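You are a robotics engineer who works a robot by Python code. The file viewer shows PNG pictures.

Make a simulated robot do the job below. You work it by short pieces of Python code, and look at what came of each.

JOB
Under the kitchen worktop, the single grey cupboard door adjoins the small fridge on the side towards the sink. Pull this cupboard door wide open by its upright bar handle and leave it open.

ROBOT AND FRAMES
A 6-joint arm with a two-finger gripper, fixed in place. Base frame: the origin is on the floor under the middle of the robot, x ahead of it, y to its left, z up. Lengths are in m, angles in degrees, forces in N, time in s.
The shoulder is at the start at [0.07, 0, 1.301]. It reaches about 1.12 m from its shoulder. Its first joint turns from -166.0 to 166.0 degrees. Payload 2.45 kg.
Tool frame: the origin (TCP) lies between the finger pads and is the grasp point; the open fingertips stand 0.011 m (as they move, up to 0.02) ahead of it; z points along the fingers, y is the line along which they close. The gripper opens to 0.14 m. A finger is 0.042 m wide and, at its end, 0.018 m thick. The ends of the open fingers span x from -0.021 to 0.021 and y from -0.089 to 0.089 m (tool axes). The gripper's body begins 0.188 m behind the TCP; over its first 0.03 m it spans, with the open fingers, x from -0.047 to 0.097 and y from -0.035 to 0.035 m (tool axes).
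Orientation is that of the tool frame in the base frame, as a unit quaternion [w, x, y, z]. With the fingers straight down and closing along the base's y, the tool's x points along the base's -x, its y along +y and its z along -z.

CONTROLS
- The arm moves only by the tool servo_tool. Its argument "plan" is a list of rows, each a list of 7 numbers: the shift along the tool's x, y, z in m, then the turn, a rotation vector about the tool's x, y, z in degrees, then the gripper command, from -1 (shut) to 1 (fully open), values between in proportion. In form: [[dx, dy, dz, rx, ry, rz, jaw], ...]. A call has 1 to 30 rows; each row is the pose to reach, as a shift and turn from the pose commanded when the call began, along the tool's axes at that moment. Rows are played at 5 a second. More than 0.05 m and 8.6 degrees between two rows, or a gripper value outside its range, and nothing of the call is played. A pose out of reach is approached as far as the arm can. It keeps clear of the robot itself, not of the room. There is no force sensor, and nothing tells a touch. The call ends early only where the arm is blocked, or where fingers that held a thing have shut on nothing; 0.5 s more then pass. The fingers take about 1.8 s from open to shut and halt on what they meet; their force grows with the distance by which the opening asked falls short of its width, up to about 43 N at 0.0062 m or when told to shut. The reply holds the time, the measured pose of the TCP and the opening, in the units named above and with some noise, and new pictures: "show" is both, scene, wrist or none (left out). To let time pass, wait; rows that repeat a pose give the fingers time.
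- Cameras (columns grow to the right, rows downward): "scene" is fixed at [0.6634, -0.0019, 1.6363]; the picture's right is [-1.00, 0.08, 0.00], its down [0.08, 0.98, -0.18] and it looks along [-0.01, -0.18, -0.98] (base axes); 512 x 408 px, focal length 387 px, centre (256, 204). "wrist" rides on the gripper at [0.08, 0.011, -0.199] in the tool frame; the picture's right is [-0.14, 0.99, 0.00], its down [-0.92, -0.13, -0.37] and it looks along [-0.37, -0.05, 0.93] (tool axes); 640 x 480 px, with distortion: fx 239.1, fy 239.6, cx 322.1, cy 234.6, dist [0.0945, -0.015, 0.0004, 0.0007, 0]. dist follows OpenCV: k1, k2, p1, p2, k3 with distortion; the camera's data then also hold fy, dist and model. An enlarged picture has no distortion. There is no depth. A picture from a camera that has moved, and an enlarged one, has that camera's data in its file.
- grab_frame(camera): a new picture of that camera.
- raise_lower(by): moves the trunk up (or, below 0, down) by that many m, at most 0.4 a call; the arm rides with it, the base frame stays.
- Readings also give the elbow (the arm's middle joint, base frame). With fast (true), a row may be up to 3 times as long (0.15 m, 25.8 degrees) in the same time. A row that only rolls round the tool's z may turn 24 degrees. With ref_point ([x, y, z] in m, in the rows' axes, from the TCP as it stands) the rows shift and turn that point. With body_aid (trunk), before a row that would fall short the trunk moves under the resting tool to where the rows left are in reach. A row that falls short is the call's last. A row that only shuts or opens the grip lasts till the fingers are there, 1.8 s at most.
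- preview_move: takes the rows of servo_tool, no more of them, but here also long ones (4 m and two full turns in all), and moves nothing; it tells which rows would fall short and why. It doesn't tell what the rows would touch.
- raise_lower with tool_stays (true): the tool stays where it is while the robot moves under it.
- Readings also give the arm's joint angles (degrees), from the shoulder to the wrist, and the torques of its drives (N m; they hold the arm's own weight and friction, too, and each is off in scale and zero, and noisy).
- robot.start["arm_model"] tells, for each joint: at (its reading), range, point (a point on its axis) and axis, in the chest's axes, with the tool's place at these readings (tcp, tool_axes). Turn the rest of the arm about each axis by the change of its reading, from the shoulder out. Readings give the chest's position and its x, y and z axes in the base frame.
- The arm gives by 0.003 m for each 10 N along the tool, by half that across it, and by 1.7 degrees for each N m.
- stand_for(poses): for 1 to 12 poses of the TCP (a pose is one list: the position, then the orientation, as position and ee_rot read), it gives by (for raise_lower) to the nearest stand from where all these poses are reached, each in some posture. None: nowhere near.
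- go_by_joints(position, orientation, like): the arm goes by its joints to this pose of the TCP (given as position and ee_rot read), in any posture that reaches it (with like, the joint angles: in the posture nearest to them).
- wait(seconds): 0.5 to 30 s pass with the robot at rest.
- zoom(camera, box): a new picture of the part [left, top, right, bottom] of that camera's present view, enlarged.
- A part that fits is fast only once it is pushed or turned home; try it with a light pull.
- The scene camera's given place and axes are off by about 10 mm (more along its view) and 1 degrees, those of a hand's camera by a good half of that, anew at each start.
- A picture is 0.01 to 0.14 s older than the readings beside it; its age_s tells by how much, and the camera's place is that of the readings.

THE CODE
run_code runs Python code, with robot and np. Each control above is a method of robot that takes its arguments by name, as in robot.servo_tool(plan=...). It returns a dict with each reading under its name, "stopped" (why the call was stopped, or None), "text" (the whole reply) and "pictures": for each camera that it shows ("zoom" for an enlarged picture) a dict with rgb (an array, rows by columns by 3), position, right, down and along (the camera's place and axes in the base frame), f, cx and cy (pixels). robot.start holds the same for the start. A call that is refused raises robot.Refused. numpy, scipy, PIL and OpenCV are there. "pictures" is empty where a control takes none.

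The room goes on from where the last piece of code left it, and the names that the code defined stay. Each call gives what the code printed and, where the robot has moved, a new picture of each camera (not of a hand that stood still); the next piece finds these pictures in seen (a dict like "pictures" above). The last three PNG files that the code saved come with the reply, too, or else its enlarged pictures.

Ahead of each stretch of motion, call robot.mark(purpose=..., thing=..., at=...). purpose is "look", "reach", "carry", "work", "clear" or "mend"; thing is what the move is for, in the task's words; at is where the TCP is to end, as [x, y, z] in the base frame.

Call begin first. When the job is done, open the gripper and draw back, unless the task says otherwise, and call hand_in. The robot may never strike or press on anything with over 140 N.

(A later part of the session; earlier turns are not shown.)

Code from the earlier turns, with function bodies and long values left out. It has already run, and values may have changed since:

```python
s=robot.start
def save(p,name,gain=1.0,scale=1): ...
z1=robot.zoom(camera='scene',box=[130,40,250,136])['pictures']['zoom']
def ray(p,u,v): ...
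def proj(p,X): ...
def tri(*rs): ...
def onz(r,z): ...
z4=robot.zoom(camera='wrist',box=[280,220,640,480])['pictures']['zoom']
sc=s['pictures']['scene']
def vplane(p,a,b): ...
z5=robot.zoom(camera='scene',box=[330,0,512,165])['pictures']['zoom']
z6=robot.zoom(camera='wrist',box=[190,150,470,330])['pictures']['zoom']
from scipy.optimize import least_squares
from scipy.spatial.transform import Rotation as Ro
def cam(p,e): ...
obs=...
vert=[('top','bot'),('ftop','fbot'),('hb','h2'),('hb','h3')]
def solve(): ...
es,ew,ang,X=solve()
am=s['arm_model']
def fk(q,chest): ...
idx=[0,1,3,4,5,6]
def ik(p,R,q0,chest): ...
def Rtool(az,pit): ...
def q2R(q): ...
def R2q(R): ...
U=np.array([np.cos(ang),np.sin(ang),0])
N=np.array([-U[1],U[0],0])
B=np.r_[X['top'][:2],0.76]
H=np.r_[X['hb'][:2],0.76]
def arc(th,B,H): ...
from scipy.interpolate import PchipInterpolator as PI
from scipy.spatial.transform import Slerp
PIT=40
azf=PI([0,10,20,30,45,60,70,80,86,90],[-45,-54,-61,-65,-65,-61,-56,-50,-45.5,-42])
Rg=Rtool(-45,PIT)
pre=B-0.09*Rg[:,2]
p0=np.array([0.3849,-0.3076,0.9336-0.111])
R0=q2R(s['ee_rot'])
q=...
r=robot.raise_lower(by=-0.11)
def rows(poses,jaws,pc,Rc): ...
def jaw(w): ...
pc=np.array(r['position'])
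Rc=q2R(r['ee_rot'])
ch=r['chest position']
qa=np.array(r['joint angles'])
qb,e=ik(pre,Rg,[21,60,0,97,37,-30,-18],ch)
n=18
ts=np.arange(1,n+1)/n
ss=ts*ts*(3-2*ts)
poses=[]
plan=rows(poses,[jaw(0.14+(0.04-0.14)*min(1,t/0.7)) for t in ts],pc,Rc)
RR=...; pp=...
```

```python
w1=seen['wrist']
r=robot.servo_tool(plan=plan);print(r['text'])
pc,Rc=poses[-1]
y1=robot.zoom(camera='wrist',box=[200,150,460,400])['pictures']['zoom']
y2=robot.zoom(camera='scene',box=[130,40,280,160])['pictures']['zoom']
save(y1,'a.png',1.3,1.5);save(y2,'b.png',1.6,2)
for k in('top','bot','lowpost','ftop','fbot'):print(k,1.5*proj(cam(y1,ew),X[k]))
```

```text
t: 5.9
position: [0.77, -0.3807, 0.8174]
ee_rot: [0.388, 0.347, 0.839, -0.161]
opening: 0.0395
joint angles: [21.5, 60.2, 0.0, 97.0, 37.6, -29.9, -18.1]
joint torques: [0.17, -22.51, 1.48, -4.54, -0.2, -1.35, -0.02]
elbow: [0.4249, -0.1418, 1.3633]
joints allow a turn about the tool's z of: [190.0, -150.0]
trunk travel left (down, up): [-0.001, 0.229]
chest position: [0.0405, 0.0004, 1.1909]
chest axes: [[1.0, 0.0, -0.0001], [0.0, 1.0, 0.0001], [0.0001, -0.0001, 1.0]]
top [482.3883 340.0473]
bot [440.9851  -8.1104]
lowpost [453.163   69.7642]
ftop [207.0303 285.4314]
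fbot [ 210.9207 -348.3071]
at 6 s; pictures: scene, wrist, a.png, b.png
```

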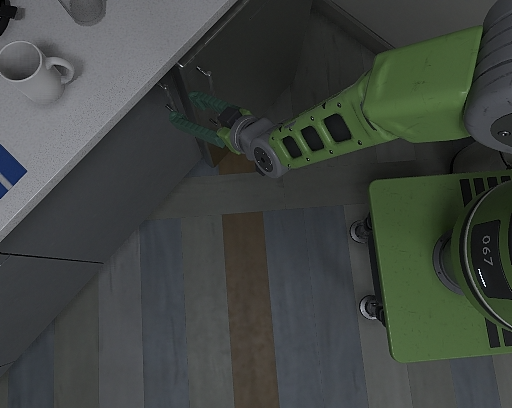

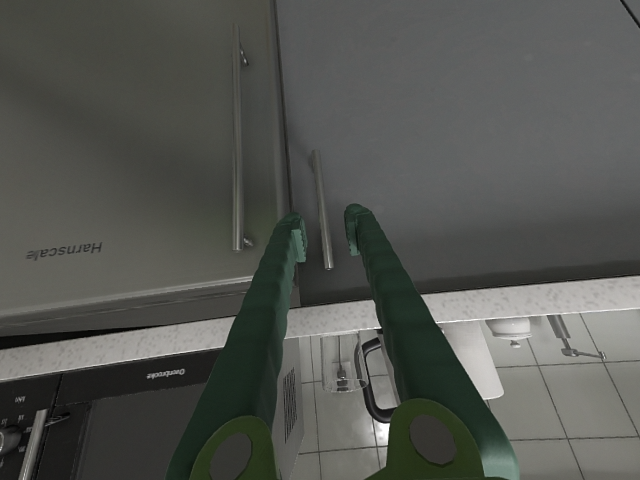

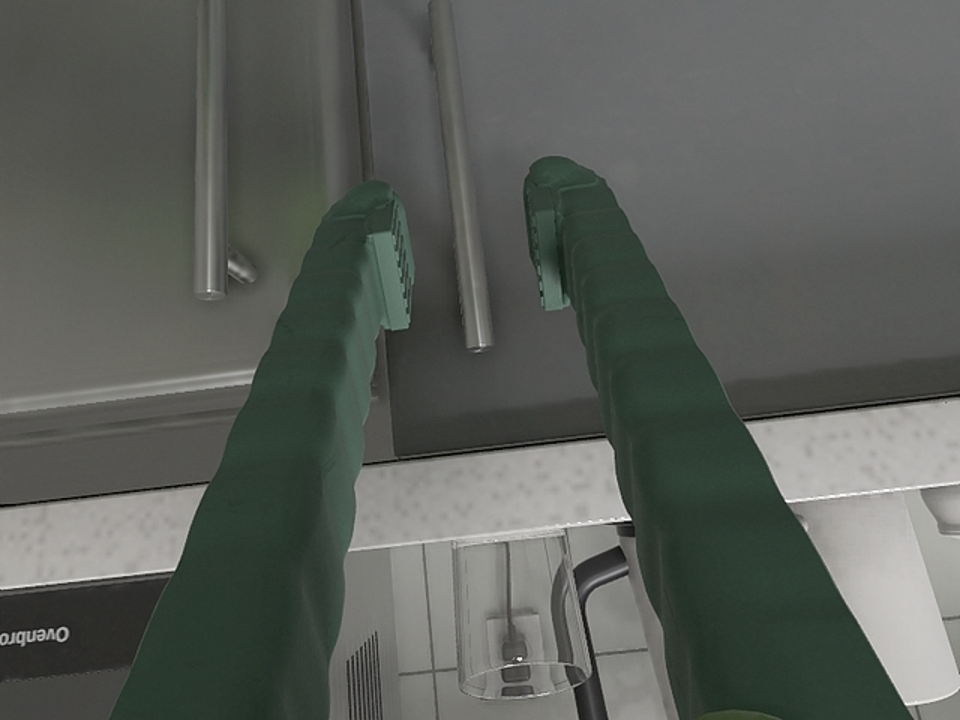

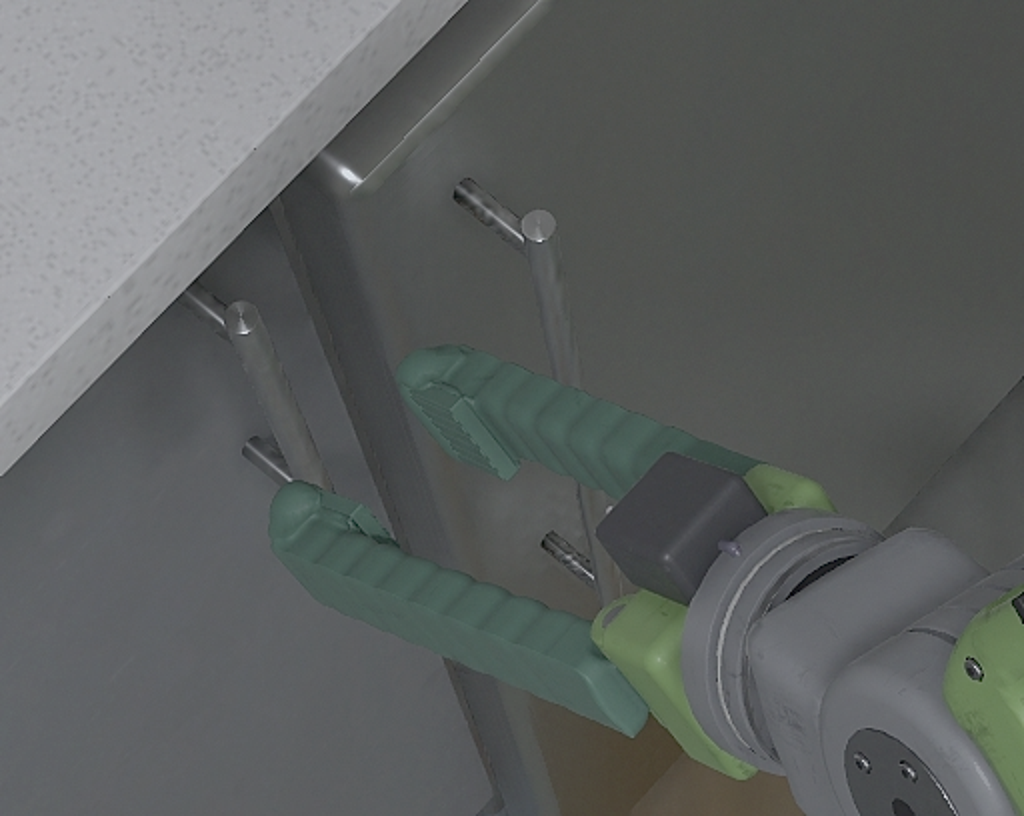

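```python
w2=seen['wrist']
y3=robot.zoom(camera='wrist',box=[200,135,400,285])['pictures']['zoom']
y4=robot.zoom(camera='wrist',box=[170,0,330,120])['pictures']['zoom']
y5=robot.zoom(camera='wrist',box=[520,0,640,90])['pictures']['zoom']
save(y3,'a.png',1.4,1.5);save(y4,'b.png',1.5,1.5);save(y5,'c.png',1.4,1.5)
for k in('top','bot','lowpost','ftop'):print(k,1.5*proj(cam(y3,ew),X[k]))
print(1.5*proj(cam(y4,ew),X['fbot']))
for z in(.15,.3,.4,.5):print(1.5*proj(cam(y5,ew),np.r_[X['hb'][:2],z]))
for p in(w2,y1,y3,y4,y5):print(p['position'],p['along'])
print('tcp',1.5*proj(cam(y3,ew),pc),2*proj(cam(y2,es),pc),[2*proj(cam(y2,es),pc+Rc@[-.016,yy,.015]) for yy in(-.026,.026)])
```

```text
top [622.1899 626.6987]
bot [554.3765  56.458 ]
lowpost [574.3225 184.0073]
ftop [171.1866 537.2444]
[388.5828 130.3369]
[ 254.7532 -818.0389]
[ 506.4    -462.7123]
[ 704.8422 -182.5109]
[934.605  141.9155]
[ 0.6317 -0.2286  0.8842] [ 0.6323 -0.7045 -0.3222]
[ 0.6317 -0.2286  0.8842] [ 0.6323 -0.7045 -0.3222]
[ 0.6317 -0.2286  0.8842] [ 0.6323 -0.7045 -0.3222]
[ 0.6317 -0.2286  0.8842] [ 0.6323 -0.7045 -0.3222]
[ 0.6317 -0.2286  0.8842] [ 0.6323 -0.7045 -0.3222]
tcp [594.1917 482.4843] [406.8781 467.1703] [array([409.6   , 366.6839]), array([301.677 , 479.7292])]
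at 6 s; pictures: a.png, b.png, c.png
```

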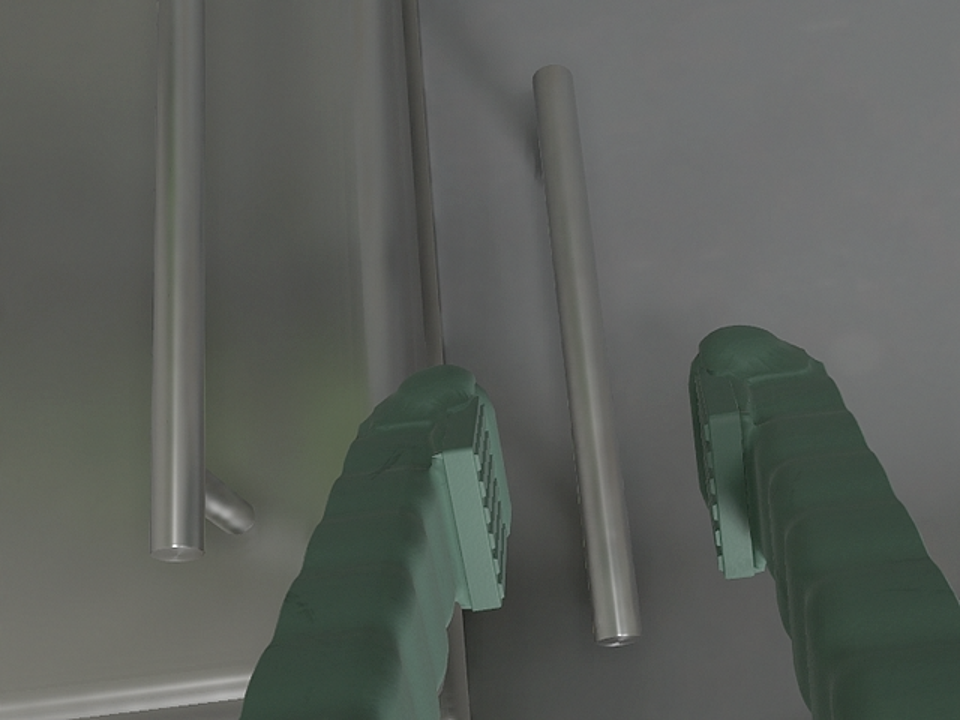

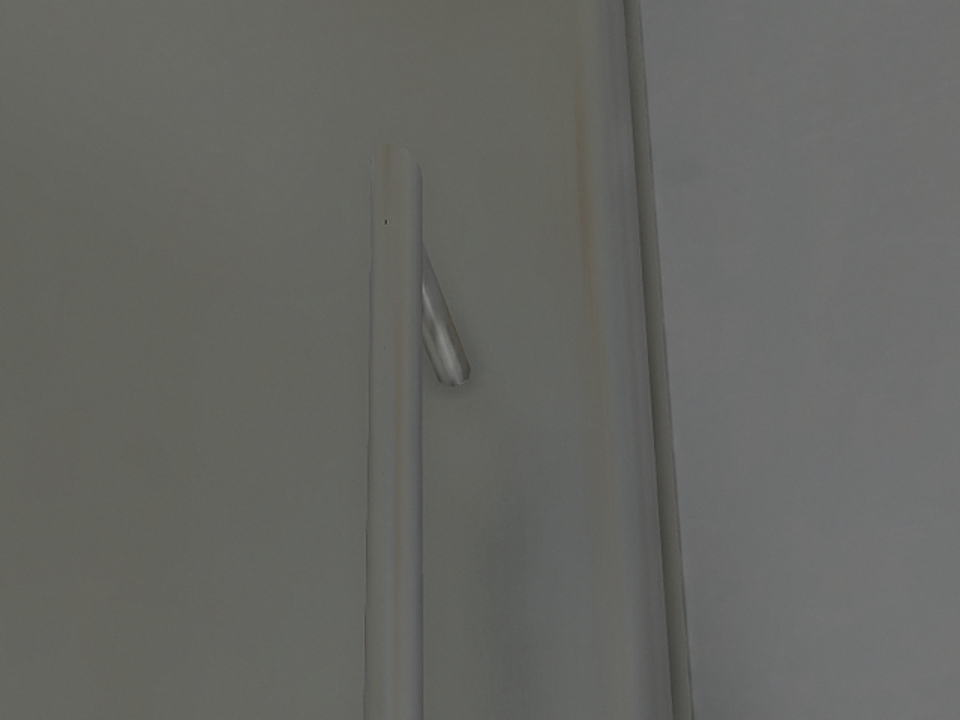

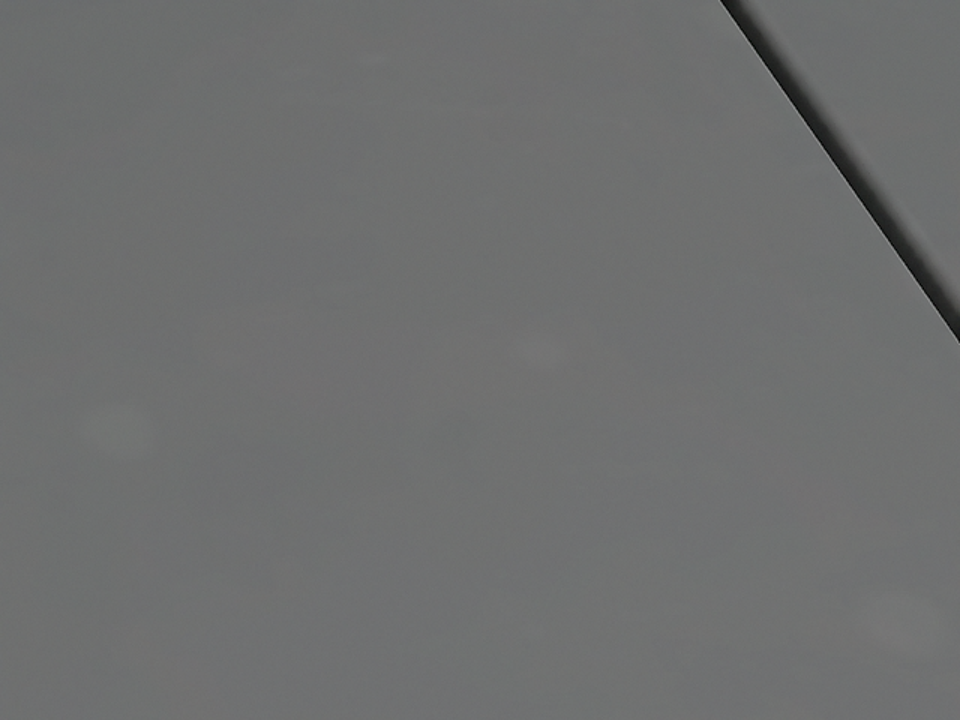

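```python
obs+=[('top','w',y3,618/1.5,640/1.5,1.2),('bot','w',y3,552/1.5,76/1.5,1.5),('ftop','w',y3,177/1.5,553/1.5,1.2),('fbot','w',y4,396/1.5,172/1.5,4),
('fpost_up','w',y3,238/1.5,518/1.5,2),('fpost_low','w',y4,455/1.5,372/1.5,3),('h4','w',y5,722/1.5,0,3),('h5','w',y5,959/1.5,337/1.5,3),
('pad1','w',y3,501/1.5,607/1.5,2),('pad1','s',y2,510/2,478/2,1.5),('pad2','w',z6,231/1.5,465/1.5,2),('pad2','s',z5,338/2,346/2,1.5),('pad3','w',z6,200/1.5,351/1.5,2),('pad3','s',z5,419/2,340/2,1.5)]
init=dict(X);init.update(h4=np.array([1.2,-.1,.45]),h5=np.array([1.2,-.1,.55]),pad1=pc.copy(),pad2=np.array([.4,-.37,.95]),pad3=np.array([.37,-.37,.95]))
vert+=[('hb','h4'),('hb','h5')]
es,ew,ang,X=solve()
pm=np.array(r['position']);Rm=q2R(r['ee_rot'])
print('pad1 tool',Rm.T@(X['pad1']-pm),[R0.T@(X[k]-s['position']) for k in('pad2','pad3')])
for uv in((501,607),(725,578),(472,450),(711,415)):
    o,d=ray(cam(y3,ew),uv[0]/1.5,uv[1]/1.5);o=Rm.T@(o-pm);d=Rm.T@d;print(o+d*(-0.025-o[2])/d[2])
print(pc,pm,fk(r['joint angles'],r['chest position'])[0])
```

```text
cost 13.752217385643256 scene [-0.0034 -0.0016  0.01  ] [0.7034 0.9704 0.4406] wrist [-0.0022  0.0036 -0.0123] [-0.0891  0.093   0.2447] dir 44.605046406825245
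top [ 0.8172 -0.4327  0.838 ] [0.002  0.0031 0.0028]
bot [ 0.8175 -0.4325  0.6699] [0.0021 0.0032 0.0033]
lowpost [ 0.8445 -0.4601  0.6885] [0.0028 0.0036 0.0036]
ftop [ 0.7216 -0.4712  0.8137] [0.0017 0.003  0.0029]
fbot [ 0.7218 -0.4712  0.4746] [0.0019 0.0031 0.0045]
fpost_up [ 0.7487 -0.4991  0.7939] [0.0019 0.0033 0.003 ]
fpost_low [ 0.7494 -0.4985  0.4919] [0.0027 0.0041 0.0054]
fcorner [ 0.7782 -0.4743  0.8385] [0.0025 0.0034 0.0033]
hb [ 1.2039 -0.1065  0.153 ] [0.0049 0.0044 0.0053]
h2 [ 1.2039 -0.1064  0.7701] [0.005  0.0044 0.0047]
h3 [ 1.2038 -0.1065  0.5392] [0.005  0.0044 0.0033]
e1 [ 0.8202 -0.4847  0.1529] [0.0037 0.004  0.0054]
e2 [2.04   0.7186 0.1528] [0.0132 0.0101 0.0054]
e3 [1.3875 0.075  0.1529] [0.0059 0.0055 0.0055]
e4 [ 0.8157 -0.4886  0.1528] [0.0034 0.0041 0.0054]
h4 [ 1.2039 -0.1069  0.4437] [0.005  0.0044 0.0036]
h5 [ 1.2039 -0.1068  0.5435] [0.0049 0.0044 0.0032]
pad1 [ 0.732  -0.366   0.8505] [0.0019 0.0032 0.0029]
pad2 [ 0.4023 -0.3698  0.9598] [0.0019 0.003  0.004 ]
pad3 [ 0.371  -0.3697  0.9599] [0.0019 0.0031 0.0044]
pad1 tool [-0.0011 -0.0164 -0.0498] [array([-0.0174, -0.0621, -0.0264]), array([ 0.0139, -0.0621, -0.0264])]
[-0.0141 -0.0206 -0.025 ]
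[-0.0141  0.0203 -0.025 ]
[ 0.0167 -0.0204 -0.025 ]
[ 0.0171  0.0209 -0.025 ]
[ 0.7701 -0.3795  0.8179] [ 0.77   -0.3807  0.8174] [ 0.7704 -0.3799  0.8177]
at 6 s; pictures: none, as the robot has not moved
```

```python
obs=[o for o in obs if not(o[0]=='pad1' and o[1]=='s')]
obs+=[('pad1','s',y2,452/2,405/2,1.5),('pad4','s',y2,508/2,478/2,1.5),('pad4','w',y3,472/1.5,450/1.5,2)]
init=dict(X);init['pad4']=pc.copy()
es,ew,ang,X=solve()
print('pad tool',[Rm.T@(X[k]-pm) for k in('pad1','pad4')],[R0.T@(X[k]-s['position']) for k in('pad2','pad3')])
U=np.array([np.cos(ang),np.sin(ang),0]);N=np.array([-U[1],U[0],0])
Bn=np.r_[X['top'][:2],0.76]
print('shift u,n',(Bn-B)@U,(Bn-B)@N,'door face n',(X['lowpost']-Bn)@N,'hinge u',(X['hb']-Bn)@U)
# pad front corners and finger tip outline in the tool frame
for uv,xx in(((414,388),-.016),((396,378),-.012),((462,346),-.016),((272,545),-.016),((271,510),-.012),((635,735),0.016),((590,680),-.016)):
    o,d=ray(cam(y2,es),uv[0]/2,uv[1]/2);o=Rm.T@(o-pm);d=Rm.T@d;print(uv,o+d*(xx-o[0])/d[0])
```

```text
cost 12.66388456178291 scene [-0.0048 -0.0006  0.0083] [0.7055 1.0111 0.5123] wrist [-0.0026  0.0029 -0.0121] [-0.1307  0.1555  0.2977] dir 44.54696502569563
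top [ 0.8179 -0.4332  0.8371] [0.002  0.0031 0.0028]
bot [ 0.8182 -0.4331  0.6688] [0.0021 0.0032 0.0033]
lowpost [ 0.8451 -0.4603  0.6876] [0.0028 0.0036 0.0036]
ftop [ 0.7219 -0.4717  0.8127] [0.0017 0.003  0.0029]
fbot [ 0.7222 -0.4716  0.4734] [0.0019 0.0031 0.0045]
fpost_up [ 0.749  -0.4996  0.793 ] [0.0019 0.0033 0.003 ]
fpost_low [ 0.7499 -0.4986  0.4911] [0.0027 0.0041 0.0054]
fcorner [ 0.779  -0.475   0.8373] [0.0025 0.0034 0.0033]
hb [ 1.2053 -0.1061  0.1522] [0.0049 0.0044 0.0053]
h2 [ 1.2053 -0.106   0.7706] [0.0049 0.0044 0.0047]
h3 [ 1.2053 -0.1061  0.5387] [0.0049 0.0044 0.0033]
e1 [ 0.8207 -0.4843  0.1521] [0.0037 0.004  0.0054]
e2 [2.046  0.7219 0.1521] [0.0133 0.0101 0.0054]
e3 [1.3892 0.0753 0.1521] [0.0059 0.0055 0.0054]
e4 [ 0.8162 -0.4884  0.1521] [0.0034 0.0041 0.0054]
h4 [ 1.2054 -0.1064  0.4428] [0.005  0.0044 0.0036]
h5 [ 1.2054 -0.1063  0.5428] [0.0049 0.0044 0.0032]
pad1 [ 0.7522 -0.394   0.8422] [0.0019 0.0032 0.0029]
pad2 [ 0.402  -0.3701  0.9588] [0.0019 0.003  0.004 ]
pad3 [ 0.3705 -0.3699  0.9589] [0.0019 0.0031 0.0044]
pad4 [ 0.7378 -0.3791  0.818 ] [0.002  0.0033 0.003 ]
pad tool [array([-0.0168, -0.022 , -0.0184]), array([ 0.015 , -0.0217, -0.0186])] [array([-0.0171, -0.0624, -0.0253]), array([ 0.0144, -0.0623, -0.0254])]
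shift u,n -0.0040962616876760415 -0.0029049768107181277 door face n -0.03835246923807983 hinge u 0.5055248347141135
(414, 388) [-0.016  -0.0247  0.0108]
(396, 378) [-0.012  -0.0284  0.0338]
(462, 346) [-0.016  -0.0451  0.0064]
(272, 545) [-0.016   0.0461  0.0079]
(271, 510) [-0.012   0.0335  0.0341]
(635, 735) [ 0.016   0.0389 -0.1705]
(590, 680) [-0.016   0.0422 -0.1843]
at 6 s; pictures: none, as the robot has not moved
```

```python
Bbar=np.r_[X['top'][:2],0.768];G=Bbar+0.002*N
robot.mark(purpose='reach',thing='bar handle of the grey cupboard door',at=[float(v) for v in G])
fr=[0.15,0.42,0.70,0.90,1.0,1.0]
poses=[(pc+(G-pc)*t,Rg) for t in fr]
plan=rows(poses,[jaw(0.04)]*5+[-1],pc,Rc)
r=robot.servo_tool(plan=plan);print(r['text']);pc,Rc=poses[-1]
g1=robot.zoom(camera='wrist',box=[240,150,420,310])['pictures']['zoom']
g2=robot.zoom(camera='scene',box=[130,50,230,130])['pictures']['zoom']
save(g1,'a.png',1.4,1.5);save(g2,'b.png',1.6,2)
for k in('top','bot'):print(k,1.5*proj(cam(g1,ew),X[k]),2*proj(cam(g2,es),X[k]))
```

```text
t: 8.3
position: [0.8164, -0.4303, 0.7679]
ee_rot: [0.392, 0.347, 0.837, -0.159]
opening: 0.0114
joint angles: [24.3, 70.9, 0.0, 80.0, 40.2, -24.5, -23.8]
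joint torques: [3.8, -23.51, 0.88, -6.23, 0.32, -1.96, -0.11]
elbow: [0.441, -0.1669, 1.2898]
joints allow a turn about the tool's z of: [200.0, -150.0]
trunk travel left (down, up): [-0.001, 0.229]
chest position: [0.0406, 0.0006, 1.1909]
chest axes: [[1.0, 0.0, -0.0002], [0.0, 1.0, -0.0001], [0.0002, 0.0001, 1.0]]
top [503.0682 714.5575] [361.3239 373.244 ]
bot [410.752  -15.5326] [500.4834 691.5099]
at 8 s; pictures: scene, wrist, a.png, b.png
```

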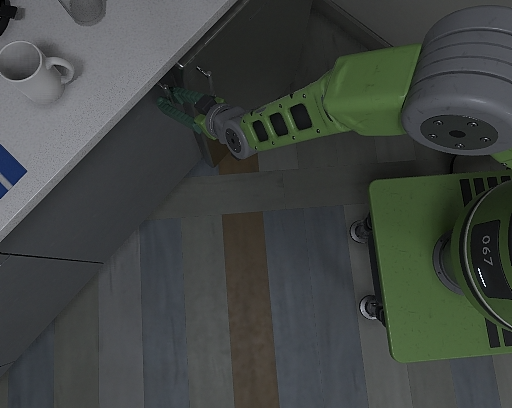

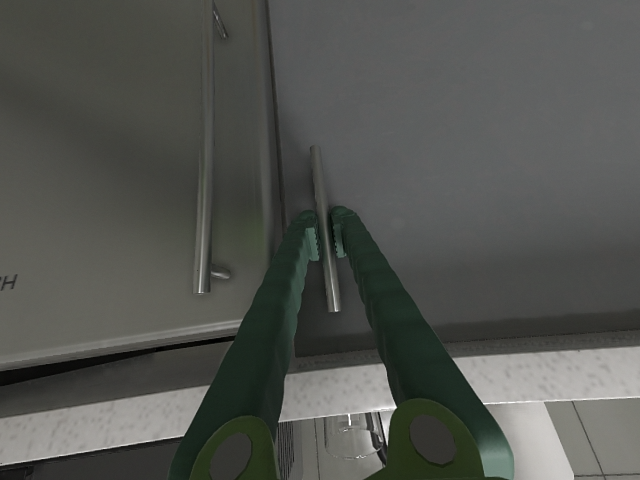

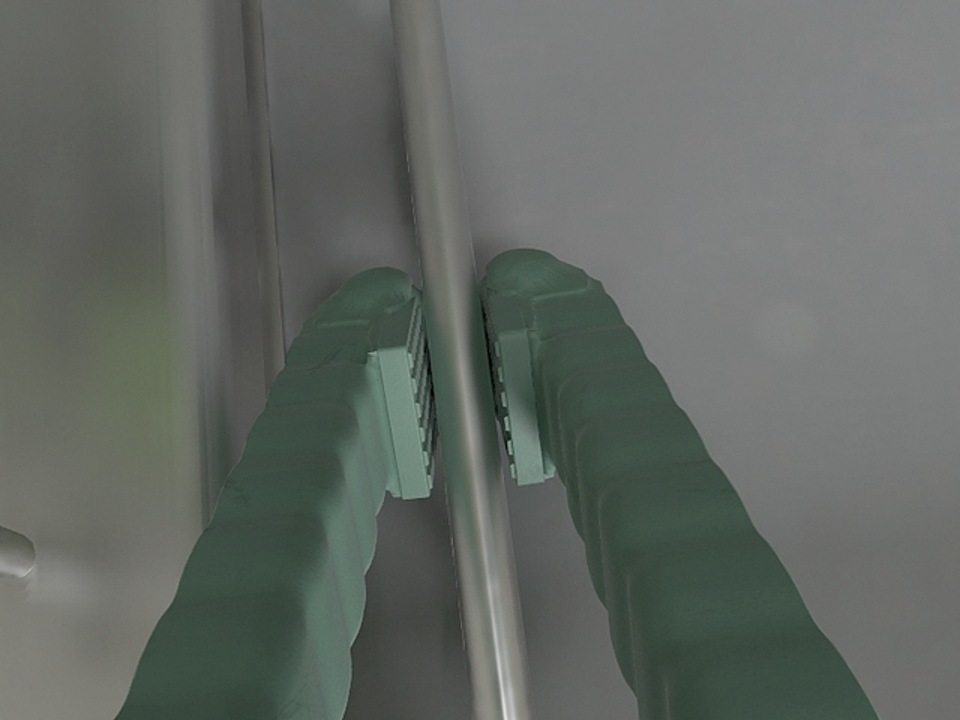

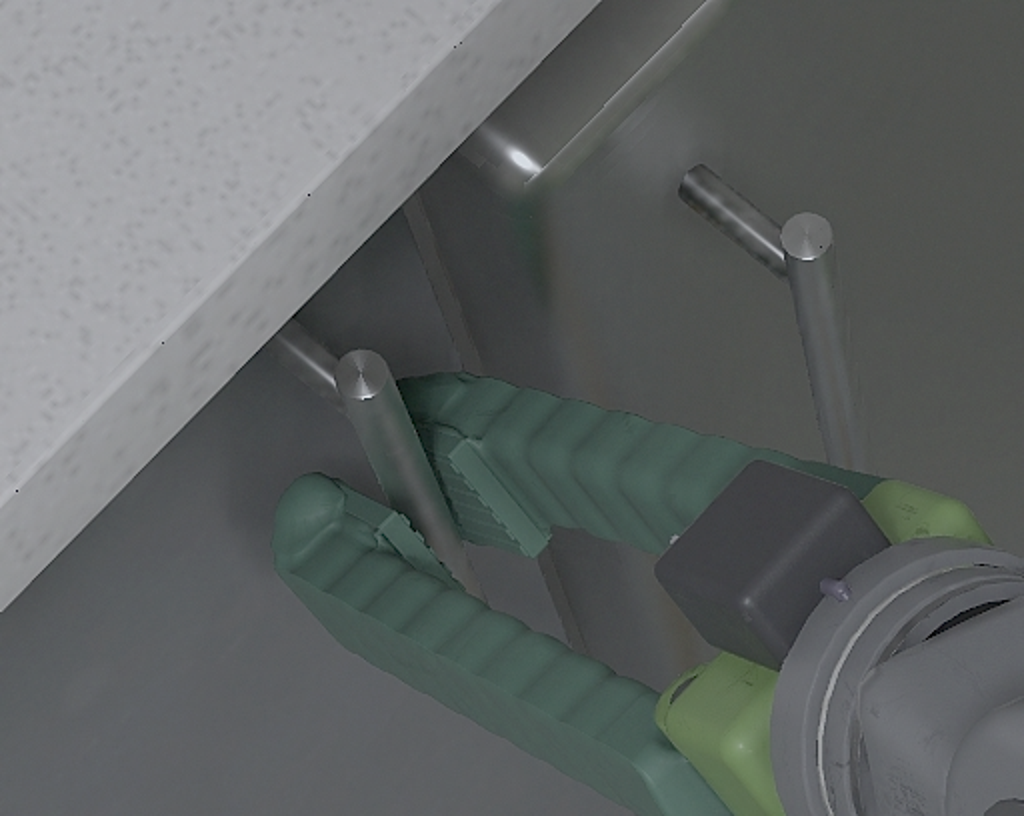

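```python
H=np.r_[X['hb'][:2],0.768]-0.005*N-0.002*U
Bbar=Bbar+0.0007*U
def pose_at(th,az=None,back=0.002):
    az=float(azf(th)) if az is None else az
    f=np.array([np.cos(np.radians(az)),np.sin(np.radians(az)),0])
    return arc(th,Bbar,H)-back*f,Rtool(az,PIT)
ths=list(range(4,81,4))+[82,83,84,85,86,87,88,89,90]
print(ths);print(robot.preview_move(plan=rows([pose_at(t) for t in ths],[-1]*len(ths),pc,Rc))['text'])
v=np.array([.15,.35,.6,.85]+[1]*15+[.7,.3]);ths=45*np.cumsum(v)/v.sum()
poses=[pose_at(t) for t in ths]
plan=rows(poses,[-1]*len(ths),pc,Rc)
pv=robot.preview_move(plan=plan)['text'];print(pv)
if 'every row is in reach' in pv:
    robot.mark(purpose='work',thing='grey cupboard door, by its bar handle',at=[float(v) for v in poses[-1][0]])
    r=robot.servo_tool(plan=plan);print(r['text'],r['stopped']);pc,Rc=poses[-1];print(pc,R2q(Rc))
    c=proj(cam(sc,es),pc)
    g1=robot.zoom(camera='wrist',box=[200,130,460,330])['pictures']['zoom']
    g2=robot.zoom(camera='scene',box=[int(c[0]-50),int(c[1]-40),int(c[0]+50),int(c[1]+40)])['pictures']['zoom']
    g3=robot.zoom(camera='scene',box=[0,200,150,320])['pictures']['zoom']
    save(g1,'a.png',1.4,1.5);save(g2,'b.png',1.6,2);save(g3,'c.png',1.6,2)
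```

```text
[4, 8, 12, 16, 20, 24, 28, 32, 36, 40, 44, 48, 52, 56, 60, 64, 68, 72, 76, 80, 82, 83, 84, 85, 86, 87, 88, 89, 90]
every row is in reach
every row is in reach
t: 13.0
position: [0.6991, -0.0629, 0.7689]
ee_rot: [0.354, 0.487, 0.764, -0.232]
opening: 0.0101
joint angles: [-17.0, 65.7, 0.0, 96.4, 97.8, -50.2, -24.1]
joint torques: [-1.8, -21.93, 1.23, -8.45, -2.53, 0.05, -0.03]
elbow: [0.4485, 0.1159, 1.3251]
joints allow a turn about the tool's z of: [190.0, -150.0]
trunk travel left (down, up): [-0.001, 0.229]
chest position: [0.0392, 0.0014, 1.1908]
chest axes: [[1.0, 0.0001, 0.0007], [-0.0001, 1.0, 0.0001], [-0.0007, -0.0001, 1.0]] None
[ 0.7041 -0.0617  0.768 ] [np.float64(0.356432626796417), np.float64(0.4869588190164686), np.float64(0.7643722348603171), np.float64(-0.22707262651349328)]
at 13 s; pictures: scene, wrist, a.png, b.png, c.png
```

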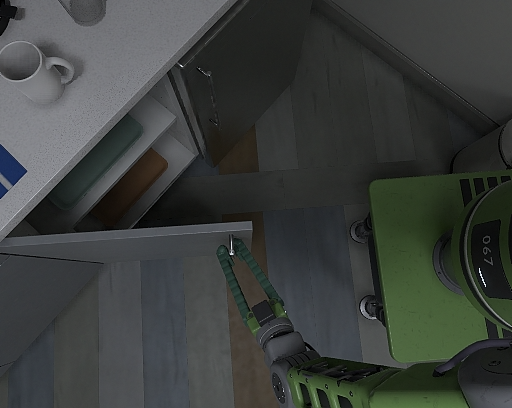

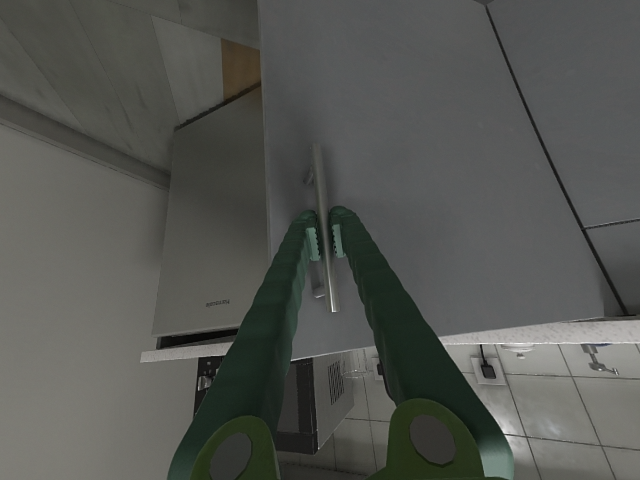

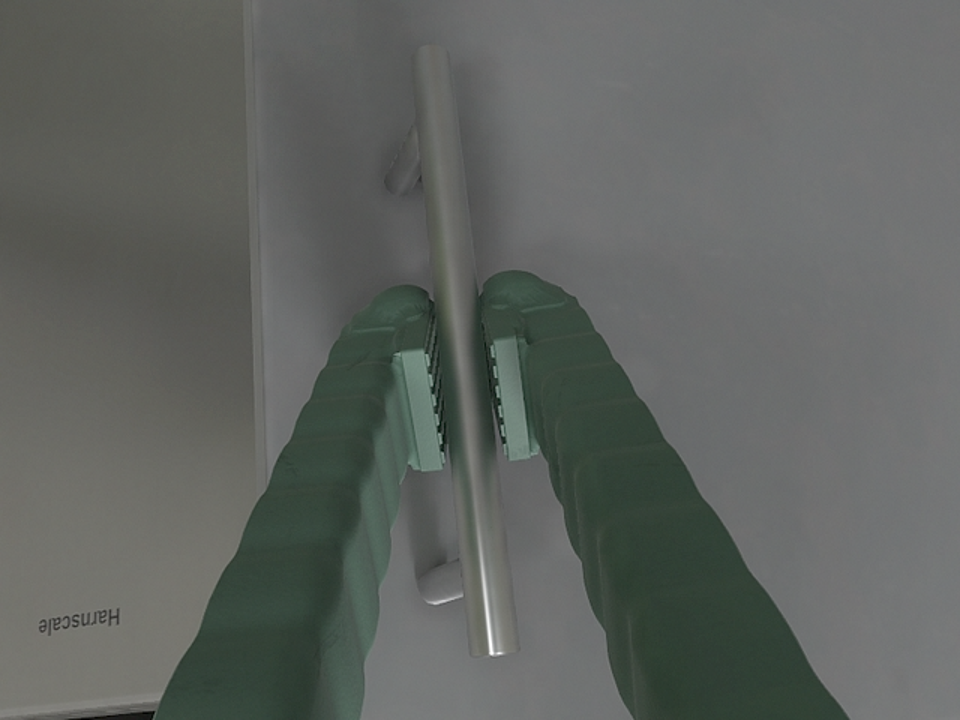

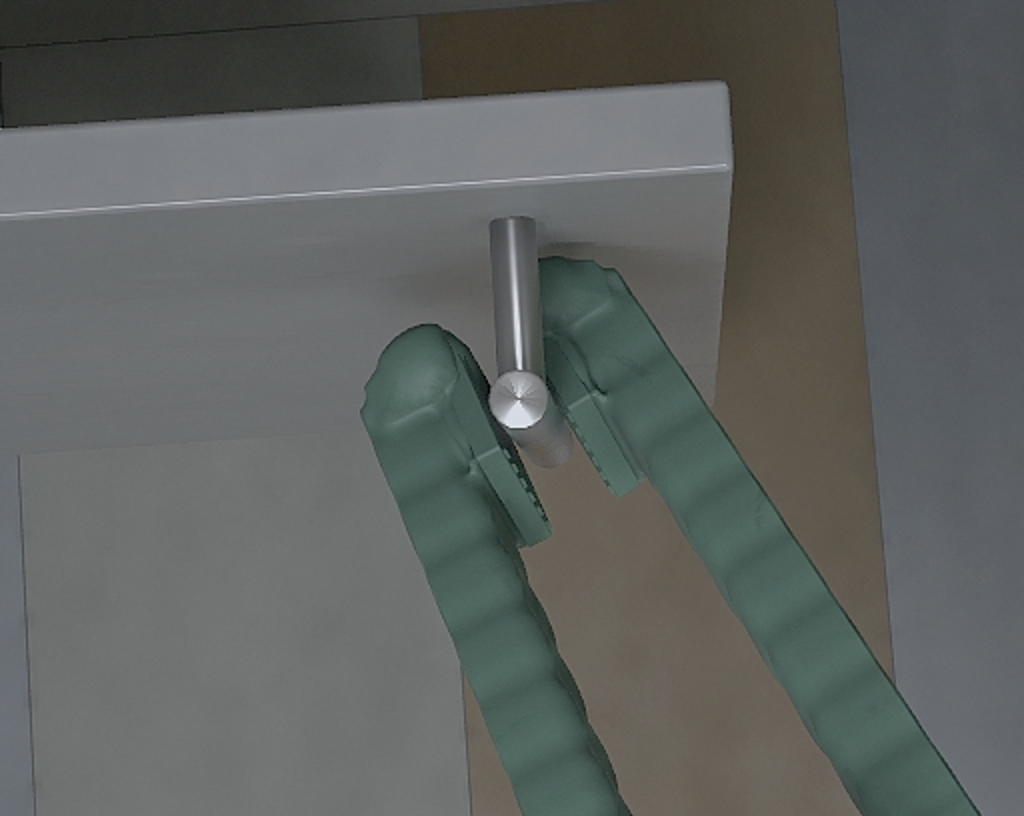

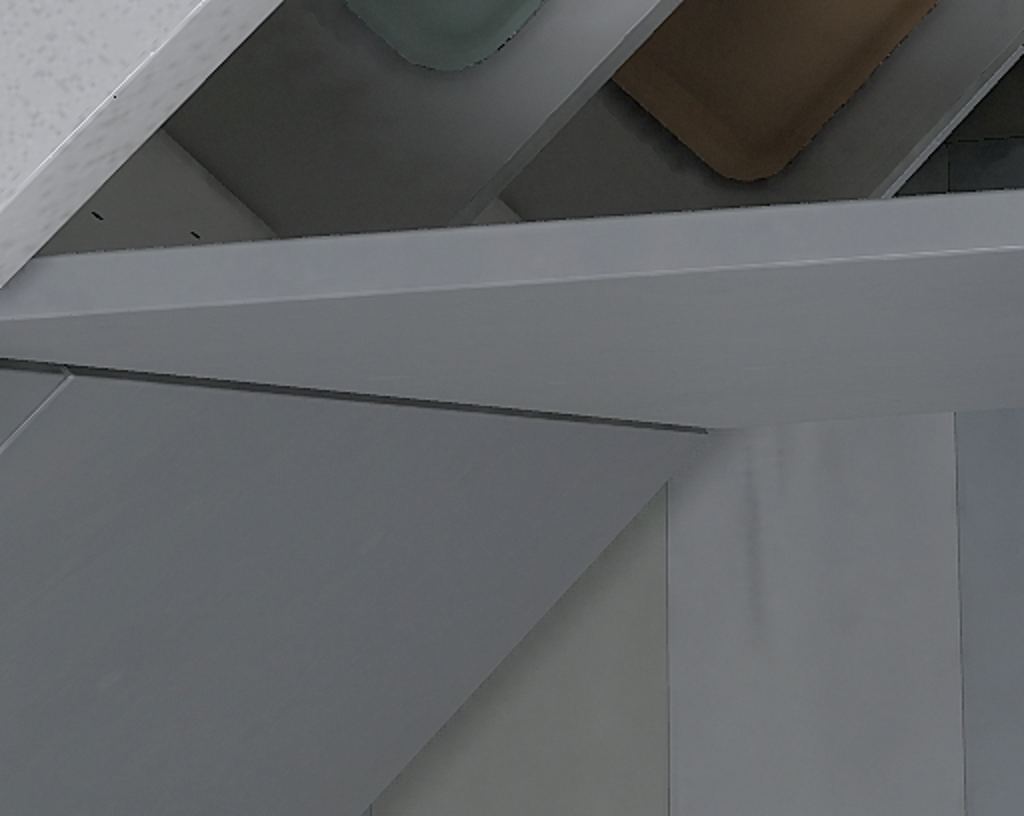

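```python
pm=np.array(r['position']);Rm=q2R(r['ee_rot'])
C2=cam(g2,es);C3=cam(g3,es);W=cam(g1,ew)
t45=onz(ray(C2,519/2,399/2),X['top'][2]);print('bar top',t45,tri(ray(C2,519/2,399/2),ray(W,495/1.5,654/1.5)))
print('TCP',pm)
for zt in(0.865,0.87,0.875):
    a=onz(ray(C2,727/2,168/2),zt);b=onz(ray(C3,0,321/2),zt);d=b-a;an=np.arctan2(d[1],d[0]);n2=np.array([-np.sin(an),np.cos(an),0])
    print(zt,a,b,'door angle',np.degrees(ang-an),'bar off face',(t45-a)@n2,'hinge off face',(X['hb']-a)@n2,'edge',(a-t45)@d/np.linalg.norm(d))
th=ang-an;Rz=Ro.from_euler('z',-th).as_matrix()[:2,:2]
Hf=np.linalg.solve(np.eye(2)-Rz,t45[:2]-Rz@X['top'][:2]);print('hinge fit',Hf,X['hb'])
print('radii',np.linalg.norm((X['top']-X['hb'])[:2]),np.linalg.norm((t45-X['hb'])[:2]))
f=Rm[:,2].copy();f[2]=0;f/=np.linalg.norm(f)
print('bar rel TCP ahead,y',(t45-pm)@f,(t45-pm)@Rm[:,1])
for uv,z in(((550,257),.765),((595,261),.77),((615,270),.775),((715,415),.80),((900,695),.87),((361,410),.775),((400,333),.77),((435,324),.765)):
    p=onz(ray(C2,uv[0]/2,uv[1]/2),z);print(uv,'ahead',round((p-t45)@f,4),'y',round((p-t45)@Rm[:,1],4),'r',round(np.linalg.norm((p-t45)[:2]),4),'to door',round((p-t45)@n2+0.038,4))
```

```text
bar top [ 0.7002 -0.0595  0.8371] (array([ 0.6984, -0.0601,  0.8386]), [0.0019, 0.0019])
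TCP [ 0.6991 -0.0629  0.7689]
0.865 [ 0.6555 -0.0986  0.865 ] [ 1.1466 -0.1063  0.865 ] door angle 45.45183032676123 bar off face 0.03971583654915189 hinge off face 0.001114699980638801 edge -0.04412696326594359
0.87 [ 0.6555 -0.0979  0.87  ] [ 1.1435 -0.1056  0.87  ] door angle 45.451830326761225 bar off face 0.039097344495659055 hinge off face 0.0004962079271459503 edge -0.04405437936646094
0.875 [ 0.6556 -0.0973  0.875 ] [ 1.1403 -0.105   0.875 ] door angle 45.45183032676123 bar off face 0.038478852442166214 hinge off face -0.00012228412634688476 edge -0.04398179546697839
hinge fit [ 1.2051 -0.1058] [ 1.2053 -0.1061  0.1522]
radii 0.5069995907532252 0.5072576036643155
bar rel TCP ahead,y -0.0026096780103663096 0.001743824736565743
(550, 257) ahead 0.0296 y -0.0196 r 0.0358 to door 0.0027
(595, 261) ahead 0.0235 y -0.0277 r 0.0366 to door 0.0048
(615, 270) ahead 0.0192 y -0.0304 r 0.0363 to door 0.0075
(715, 415) ahead -0.0199 y -0.0332 r 0.0391 to door 0.0417
(900, 695) ahead -0.0863 y -0.0359 r 0.0936 to door 0.1007
(361, 410) ahead 0.0195 y 0.0316 r 0.0367 to door 0.0336
(400, 333) ahead 0.0304 y 0.0166 r 0.0345 to door 0.0173
(435, 324) ahead 0.029 y 0.0092 r 0.0303 to door 0.0155
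at 13 s; pictures: none, as the robot has not moved
```

```python
H=np.r_[Hf,0.768];Bbar=np.r_[X['top'][:2],0.768]
def second(thE,azE,n=20):
    v=np.array([.3,.7]+[1]*(n-6)+[.85,.6,.35,.15]);t=np.cumsum(v)/v.sum()
    out=[]
    for x in t:
        th=45.45+(thE-45.45)*x;az=-65+(azE+65)*(0.35*x+0.65*x*x)
        p,R=pose_at(th,az,back=-0.001+0.003*min(1,2*x));out.append((p-0.001*R[:,1],R))
    return out
for thE,azE in((86,-48),(87,-47),(88,-47),(88,-46),(88,-45),(89,-46),(89,-45),(89,-44),(90,-45),(90,-44)):
    ps=second(thE,azE);q,e=ik(*ps[-1],[-35,88,0,40,120,-60,-65],r['chest position'])
    ps.append((ps[-1][0]-0.12*ps[-1][1][:,2],ps[-1][1]));q2,e2=ik(*ps[-1],q,r['chest position'])
    print(thE,azE,'rel',thE+azE+45.45,q.round(1),round(e,4),q2.round(1),robot.preview_move(plan=rows(ps,[-1]*len(ps),pc,Rc))['text'])
```

```text
86 -48 rel 83.45 [-35.5  89.3   0.   34.9 122.4 -64.3 -65.8] 0.0 [-42.5  77.8   0.   47.4 124.6 -68.5 -61.4] every row is in reach
87 -47 rel 85.45 [-35.5  90.7   0.   31.7 122.8 -64.6 -67.9] 0.0 [-42.5  78.4   0.   46.1 124.5 -68.3 -62.5] every row is in reach
88 -47 rel 86.45 [-35.6  94.8   0.   22.9 124.6 -67.3 -72.2] 0.0 [-42.5  80.4   0.   41.6 125.2 -69.7 -64.7] every row is in reach
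88 -46 rel 87.45 [-35.6  92.5   0.   27.8 123.3 -65.1 -70.4] 0.0 [-42.5  79.    0.   44.7 124.4 -68.  -63.7] every row is in reach
88 -45 rel 88.45 [-35.5  90.8   0.   31.5 122.2 -63.3 -69. ] 0.0 [-42.4  77.8   0.   47.5 123.4 -66.5 -62.8] every row is in reach
89 -46 rel 88.45 [-35.6 100.2   0.   11.4 126.3 -70.1 -78. ] 0.0002 [-42.5  99.3   0.    2.  129.3 -83.7 -82.2] every row is in reach
89 -45 rel 89.45 [-35.6  94.9   0.   22.5 124.2 -65.9 -73.5] 0.0 [-42.4  79.7   0.   43.2 124.3 -67.8 -65. ] every row is in reach
89 -44 rel 90.45 [-35.5  92.6   0.   27.5 122.8 -63.7 -71.6] 0.0 [-42.4  78.4   0.   46.1 123.3 -66.2 -64. ] every row is in reach
90 -45 rel 90.45 [-35.6 100.1   0.   11.4 126.1 -68.9 -78.7] 0.0033 [-42.5  99.3   0.    2.  129.2 -82.7 -82.9] would fall short: row 19, 20 (row 19: the arm is stretched; short by 0.004 m and 0.0 degrees; another posture of the arm reaches the last pose; with body_aid the robot looks for a place from which the rows are in reach)
90 -44 rel 91.45 [-35.6 100.2   0.   11.4 126.  -68.5 -79.2] 0.0005 [-42.5  99.3   0.    2.  129.1 -82.5 -83.5] every row is in reach
at 13 s; pictures: scene, wrist
```

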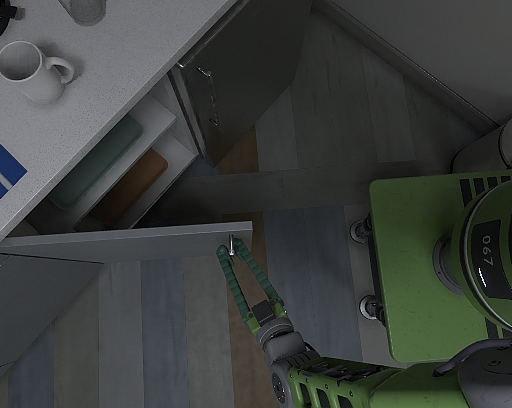

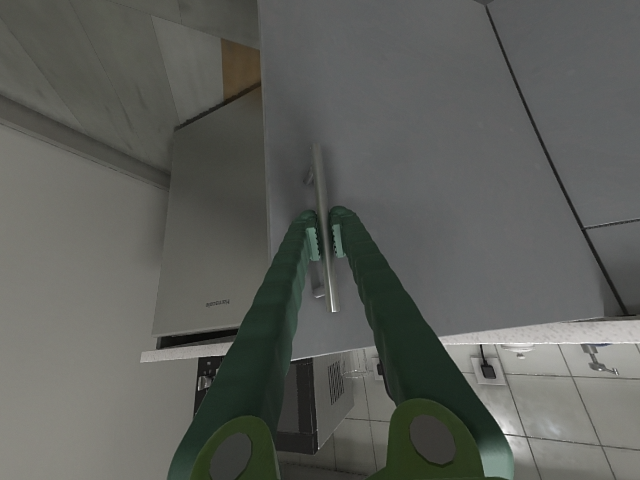

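```python
poses=second(88,-46)
robot.mark(purpose='work',thing='grey cupboard door, by its bar handle',at=[float(v) for v in poses[-1][0]])
r=robot.servo_tool(plan=rows(poses,[-1]*len(poses),pc,Rc));print(r['text'],r['stopped']);pc,Rc=poses[-1];print(pc,np.array(R2q(Rc)))
c=proj(cam(sc,es),pc);print(c)
g1=robot.zoom(camera='wrist',box=[200,130,460,330])['pictures']['zoom']
g2=robot.zoom(camera='scene',box=[0,220,240,408])['pictures']['zoom']
save(g1,'a.png',1.4,1.5);save(g2,'b.png',1.6,2)
```

```text
t: 17.4
position: [0.8628, 0.2652, 0.7673]
ee_rot: [0.391, 0.359, 0.83, -0.17]
opening: 0.0078
joint angles: [-35.5, 94.0, 0.0, 25.0, 123.6, -66.6, -71.1]
joint torques: [-10.51, -22.4, 0.9, -6.54, 1.74, 1.64, -0.05]
elbow: [0.4046, 0.2379, 1.1228]
joints allow a turn about the tool's z of: [240.0, -100.0]
trunk travel left (down, up): [-0.001, 0.229]
chest position: [0.0401, -0.0013, 1.19]
chest axes: [[1.0, 0.0, -0.0001], [0.0, 1.0, 0.0004], [0.0001, -0.0004, 1.0]] None
[0.8623 0.2705 0.768 ] [ 0.389   0.3541  0.8343 -0.1651]
[166.0532 423.9957]
at 17 s; pictures: scene, wrist, a.png, b.png
```

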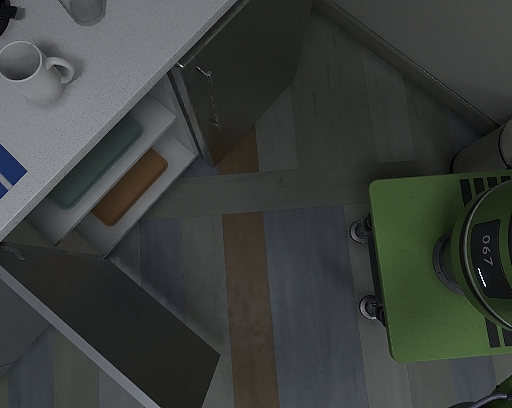

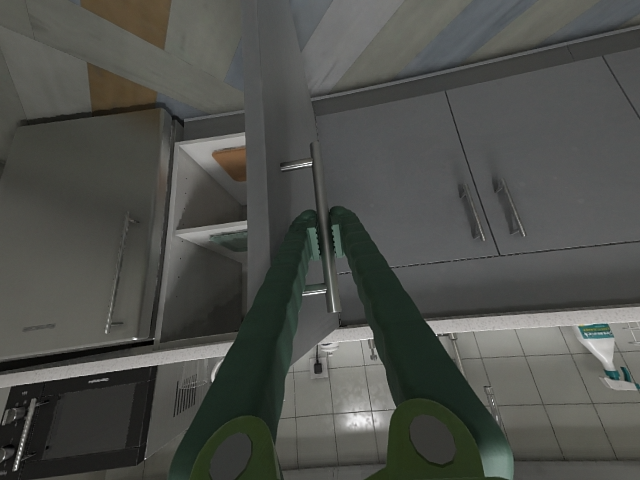

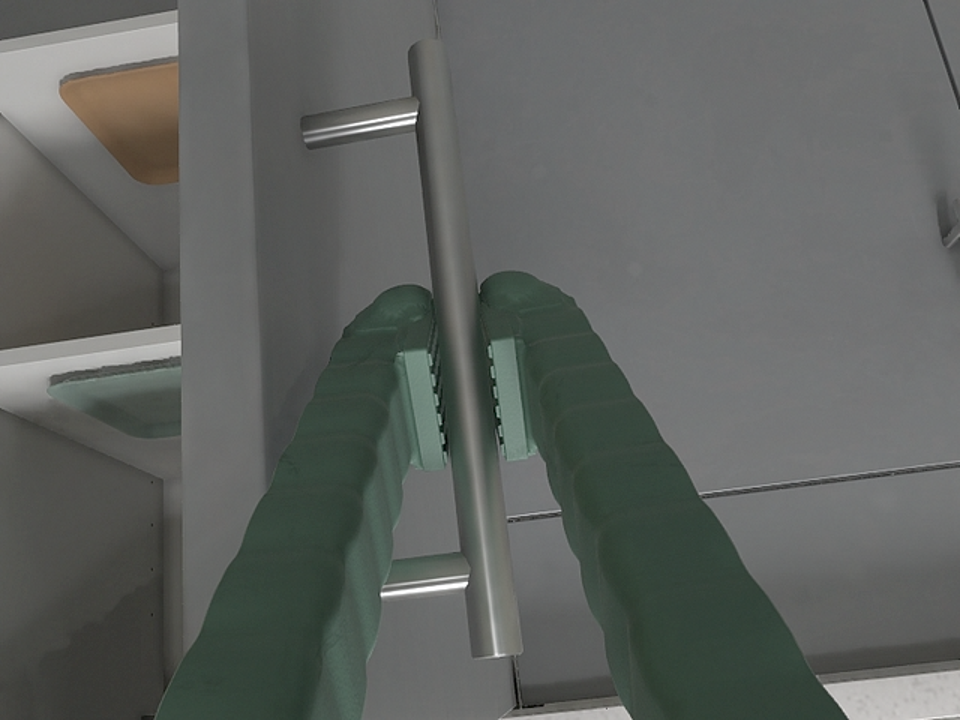

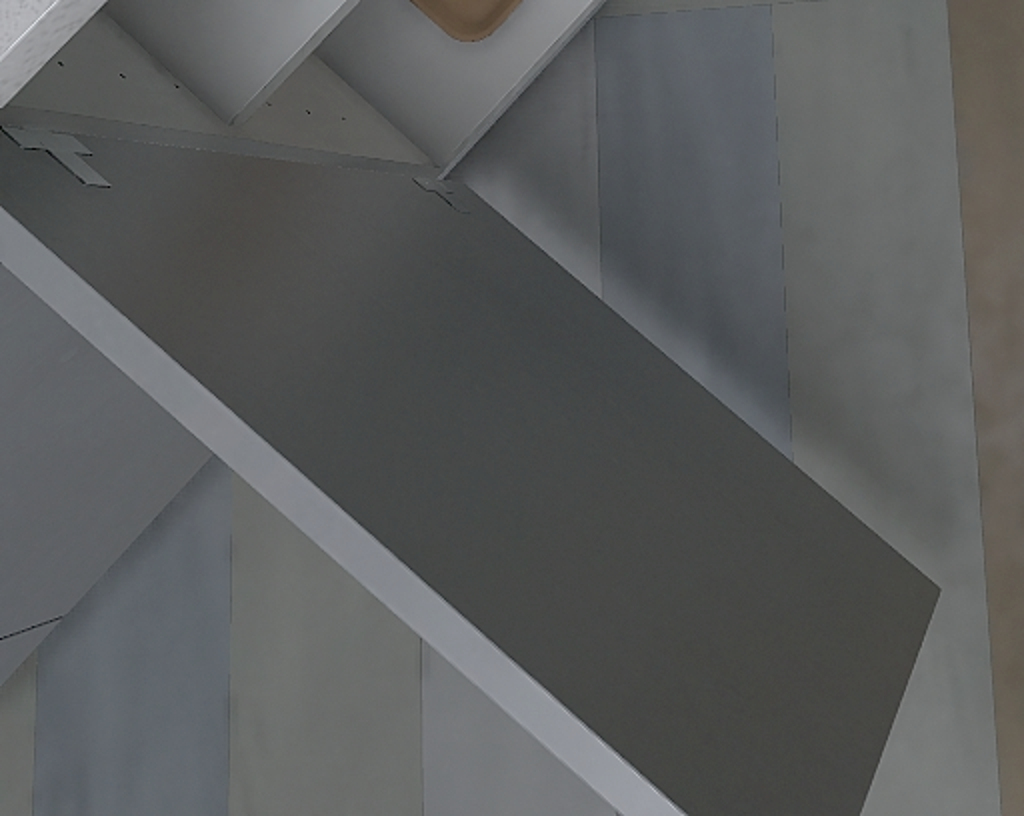

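```python
def door_angle(p,a,b):
    C=cam(p,es);A=onz(ray(C,a[0]/2,a[1]/2),.874);Bq=onz(ray(C,b[0]/2,b[1]/2),.874);d=A-Bq
    return np.degrees(ang-np.arctan2(d[1],d[0]))
print('door',door_angle(g2,(0,261),(621,815)))
pm=np.array(r['position']);print('offset tool',Rc.T@(pm-pc))
pr=pc+Rc[:,1]*((pm-pc)@Rc[:,1])*0.7
pend=pr-0.17*Rc[:,2]
robot.mark(purpose='clear',thing='bar handle of the grey cupboard door',at=[float(v) for v in pend])
r=robot.servo_tool(plan=rows([(pr,Rc)],[jaw(0.019)],pc,Rc));pc=pr;print(r['text'],r['stopped']);print(pc)
g1=robot.zoom(camera='wrist',box=[200,130,460,330])['pictures']['zoom']
g2=robot.zoom(camera='scene',box=[0,220,240,408])['pictures']['zoom']
save(g1,'a.png',1.4,1.5);save(g2,'b.png',1.6,2)
```

```text
door 88.20362649889461
offset tool [-0.0021 -0.0033  0.0036]
t: 18.2
position: [0.862, 0.2697, 0.766]
ee_rot: [0.391, 0.352, 0.834, -0.165]
opening: 0.019
joint angles: [-35.7, 91.9, 0.0, 29.7, 122.5, -64.4, -69.1]
joint torques: [1.41, -26.19, 1.26, -8.2, -0.88, -0.24, -0.08]
elbow: [0.4072, 0.2416, 1.1354]
joints allow a turn about the tool's z of: [240.0, -100.0]
trunk travel left (down, up): [-0.001, 0.229]
chest position: [0.0409, 0.0005, 1.191]
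chest axes: [[1.0, 0.0, 0.0], [0.0, 1.0, -0.0001], [0.0, 0.0001, 1.0]] None
[0.8607 0.2688 0.768 ]
at 18 s; pictures: scene, wrist, a.png, b.png
```

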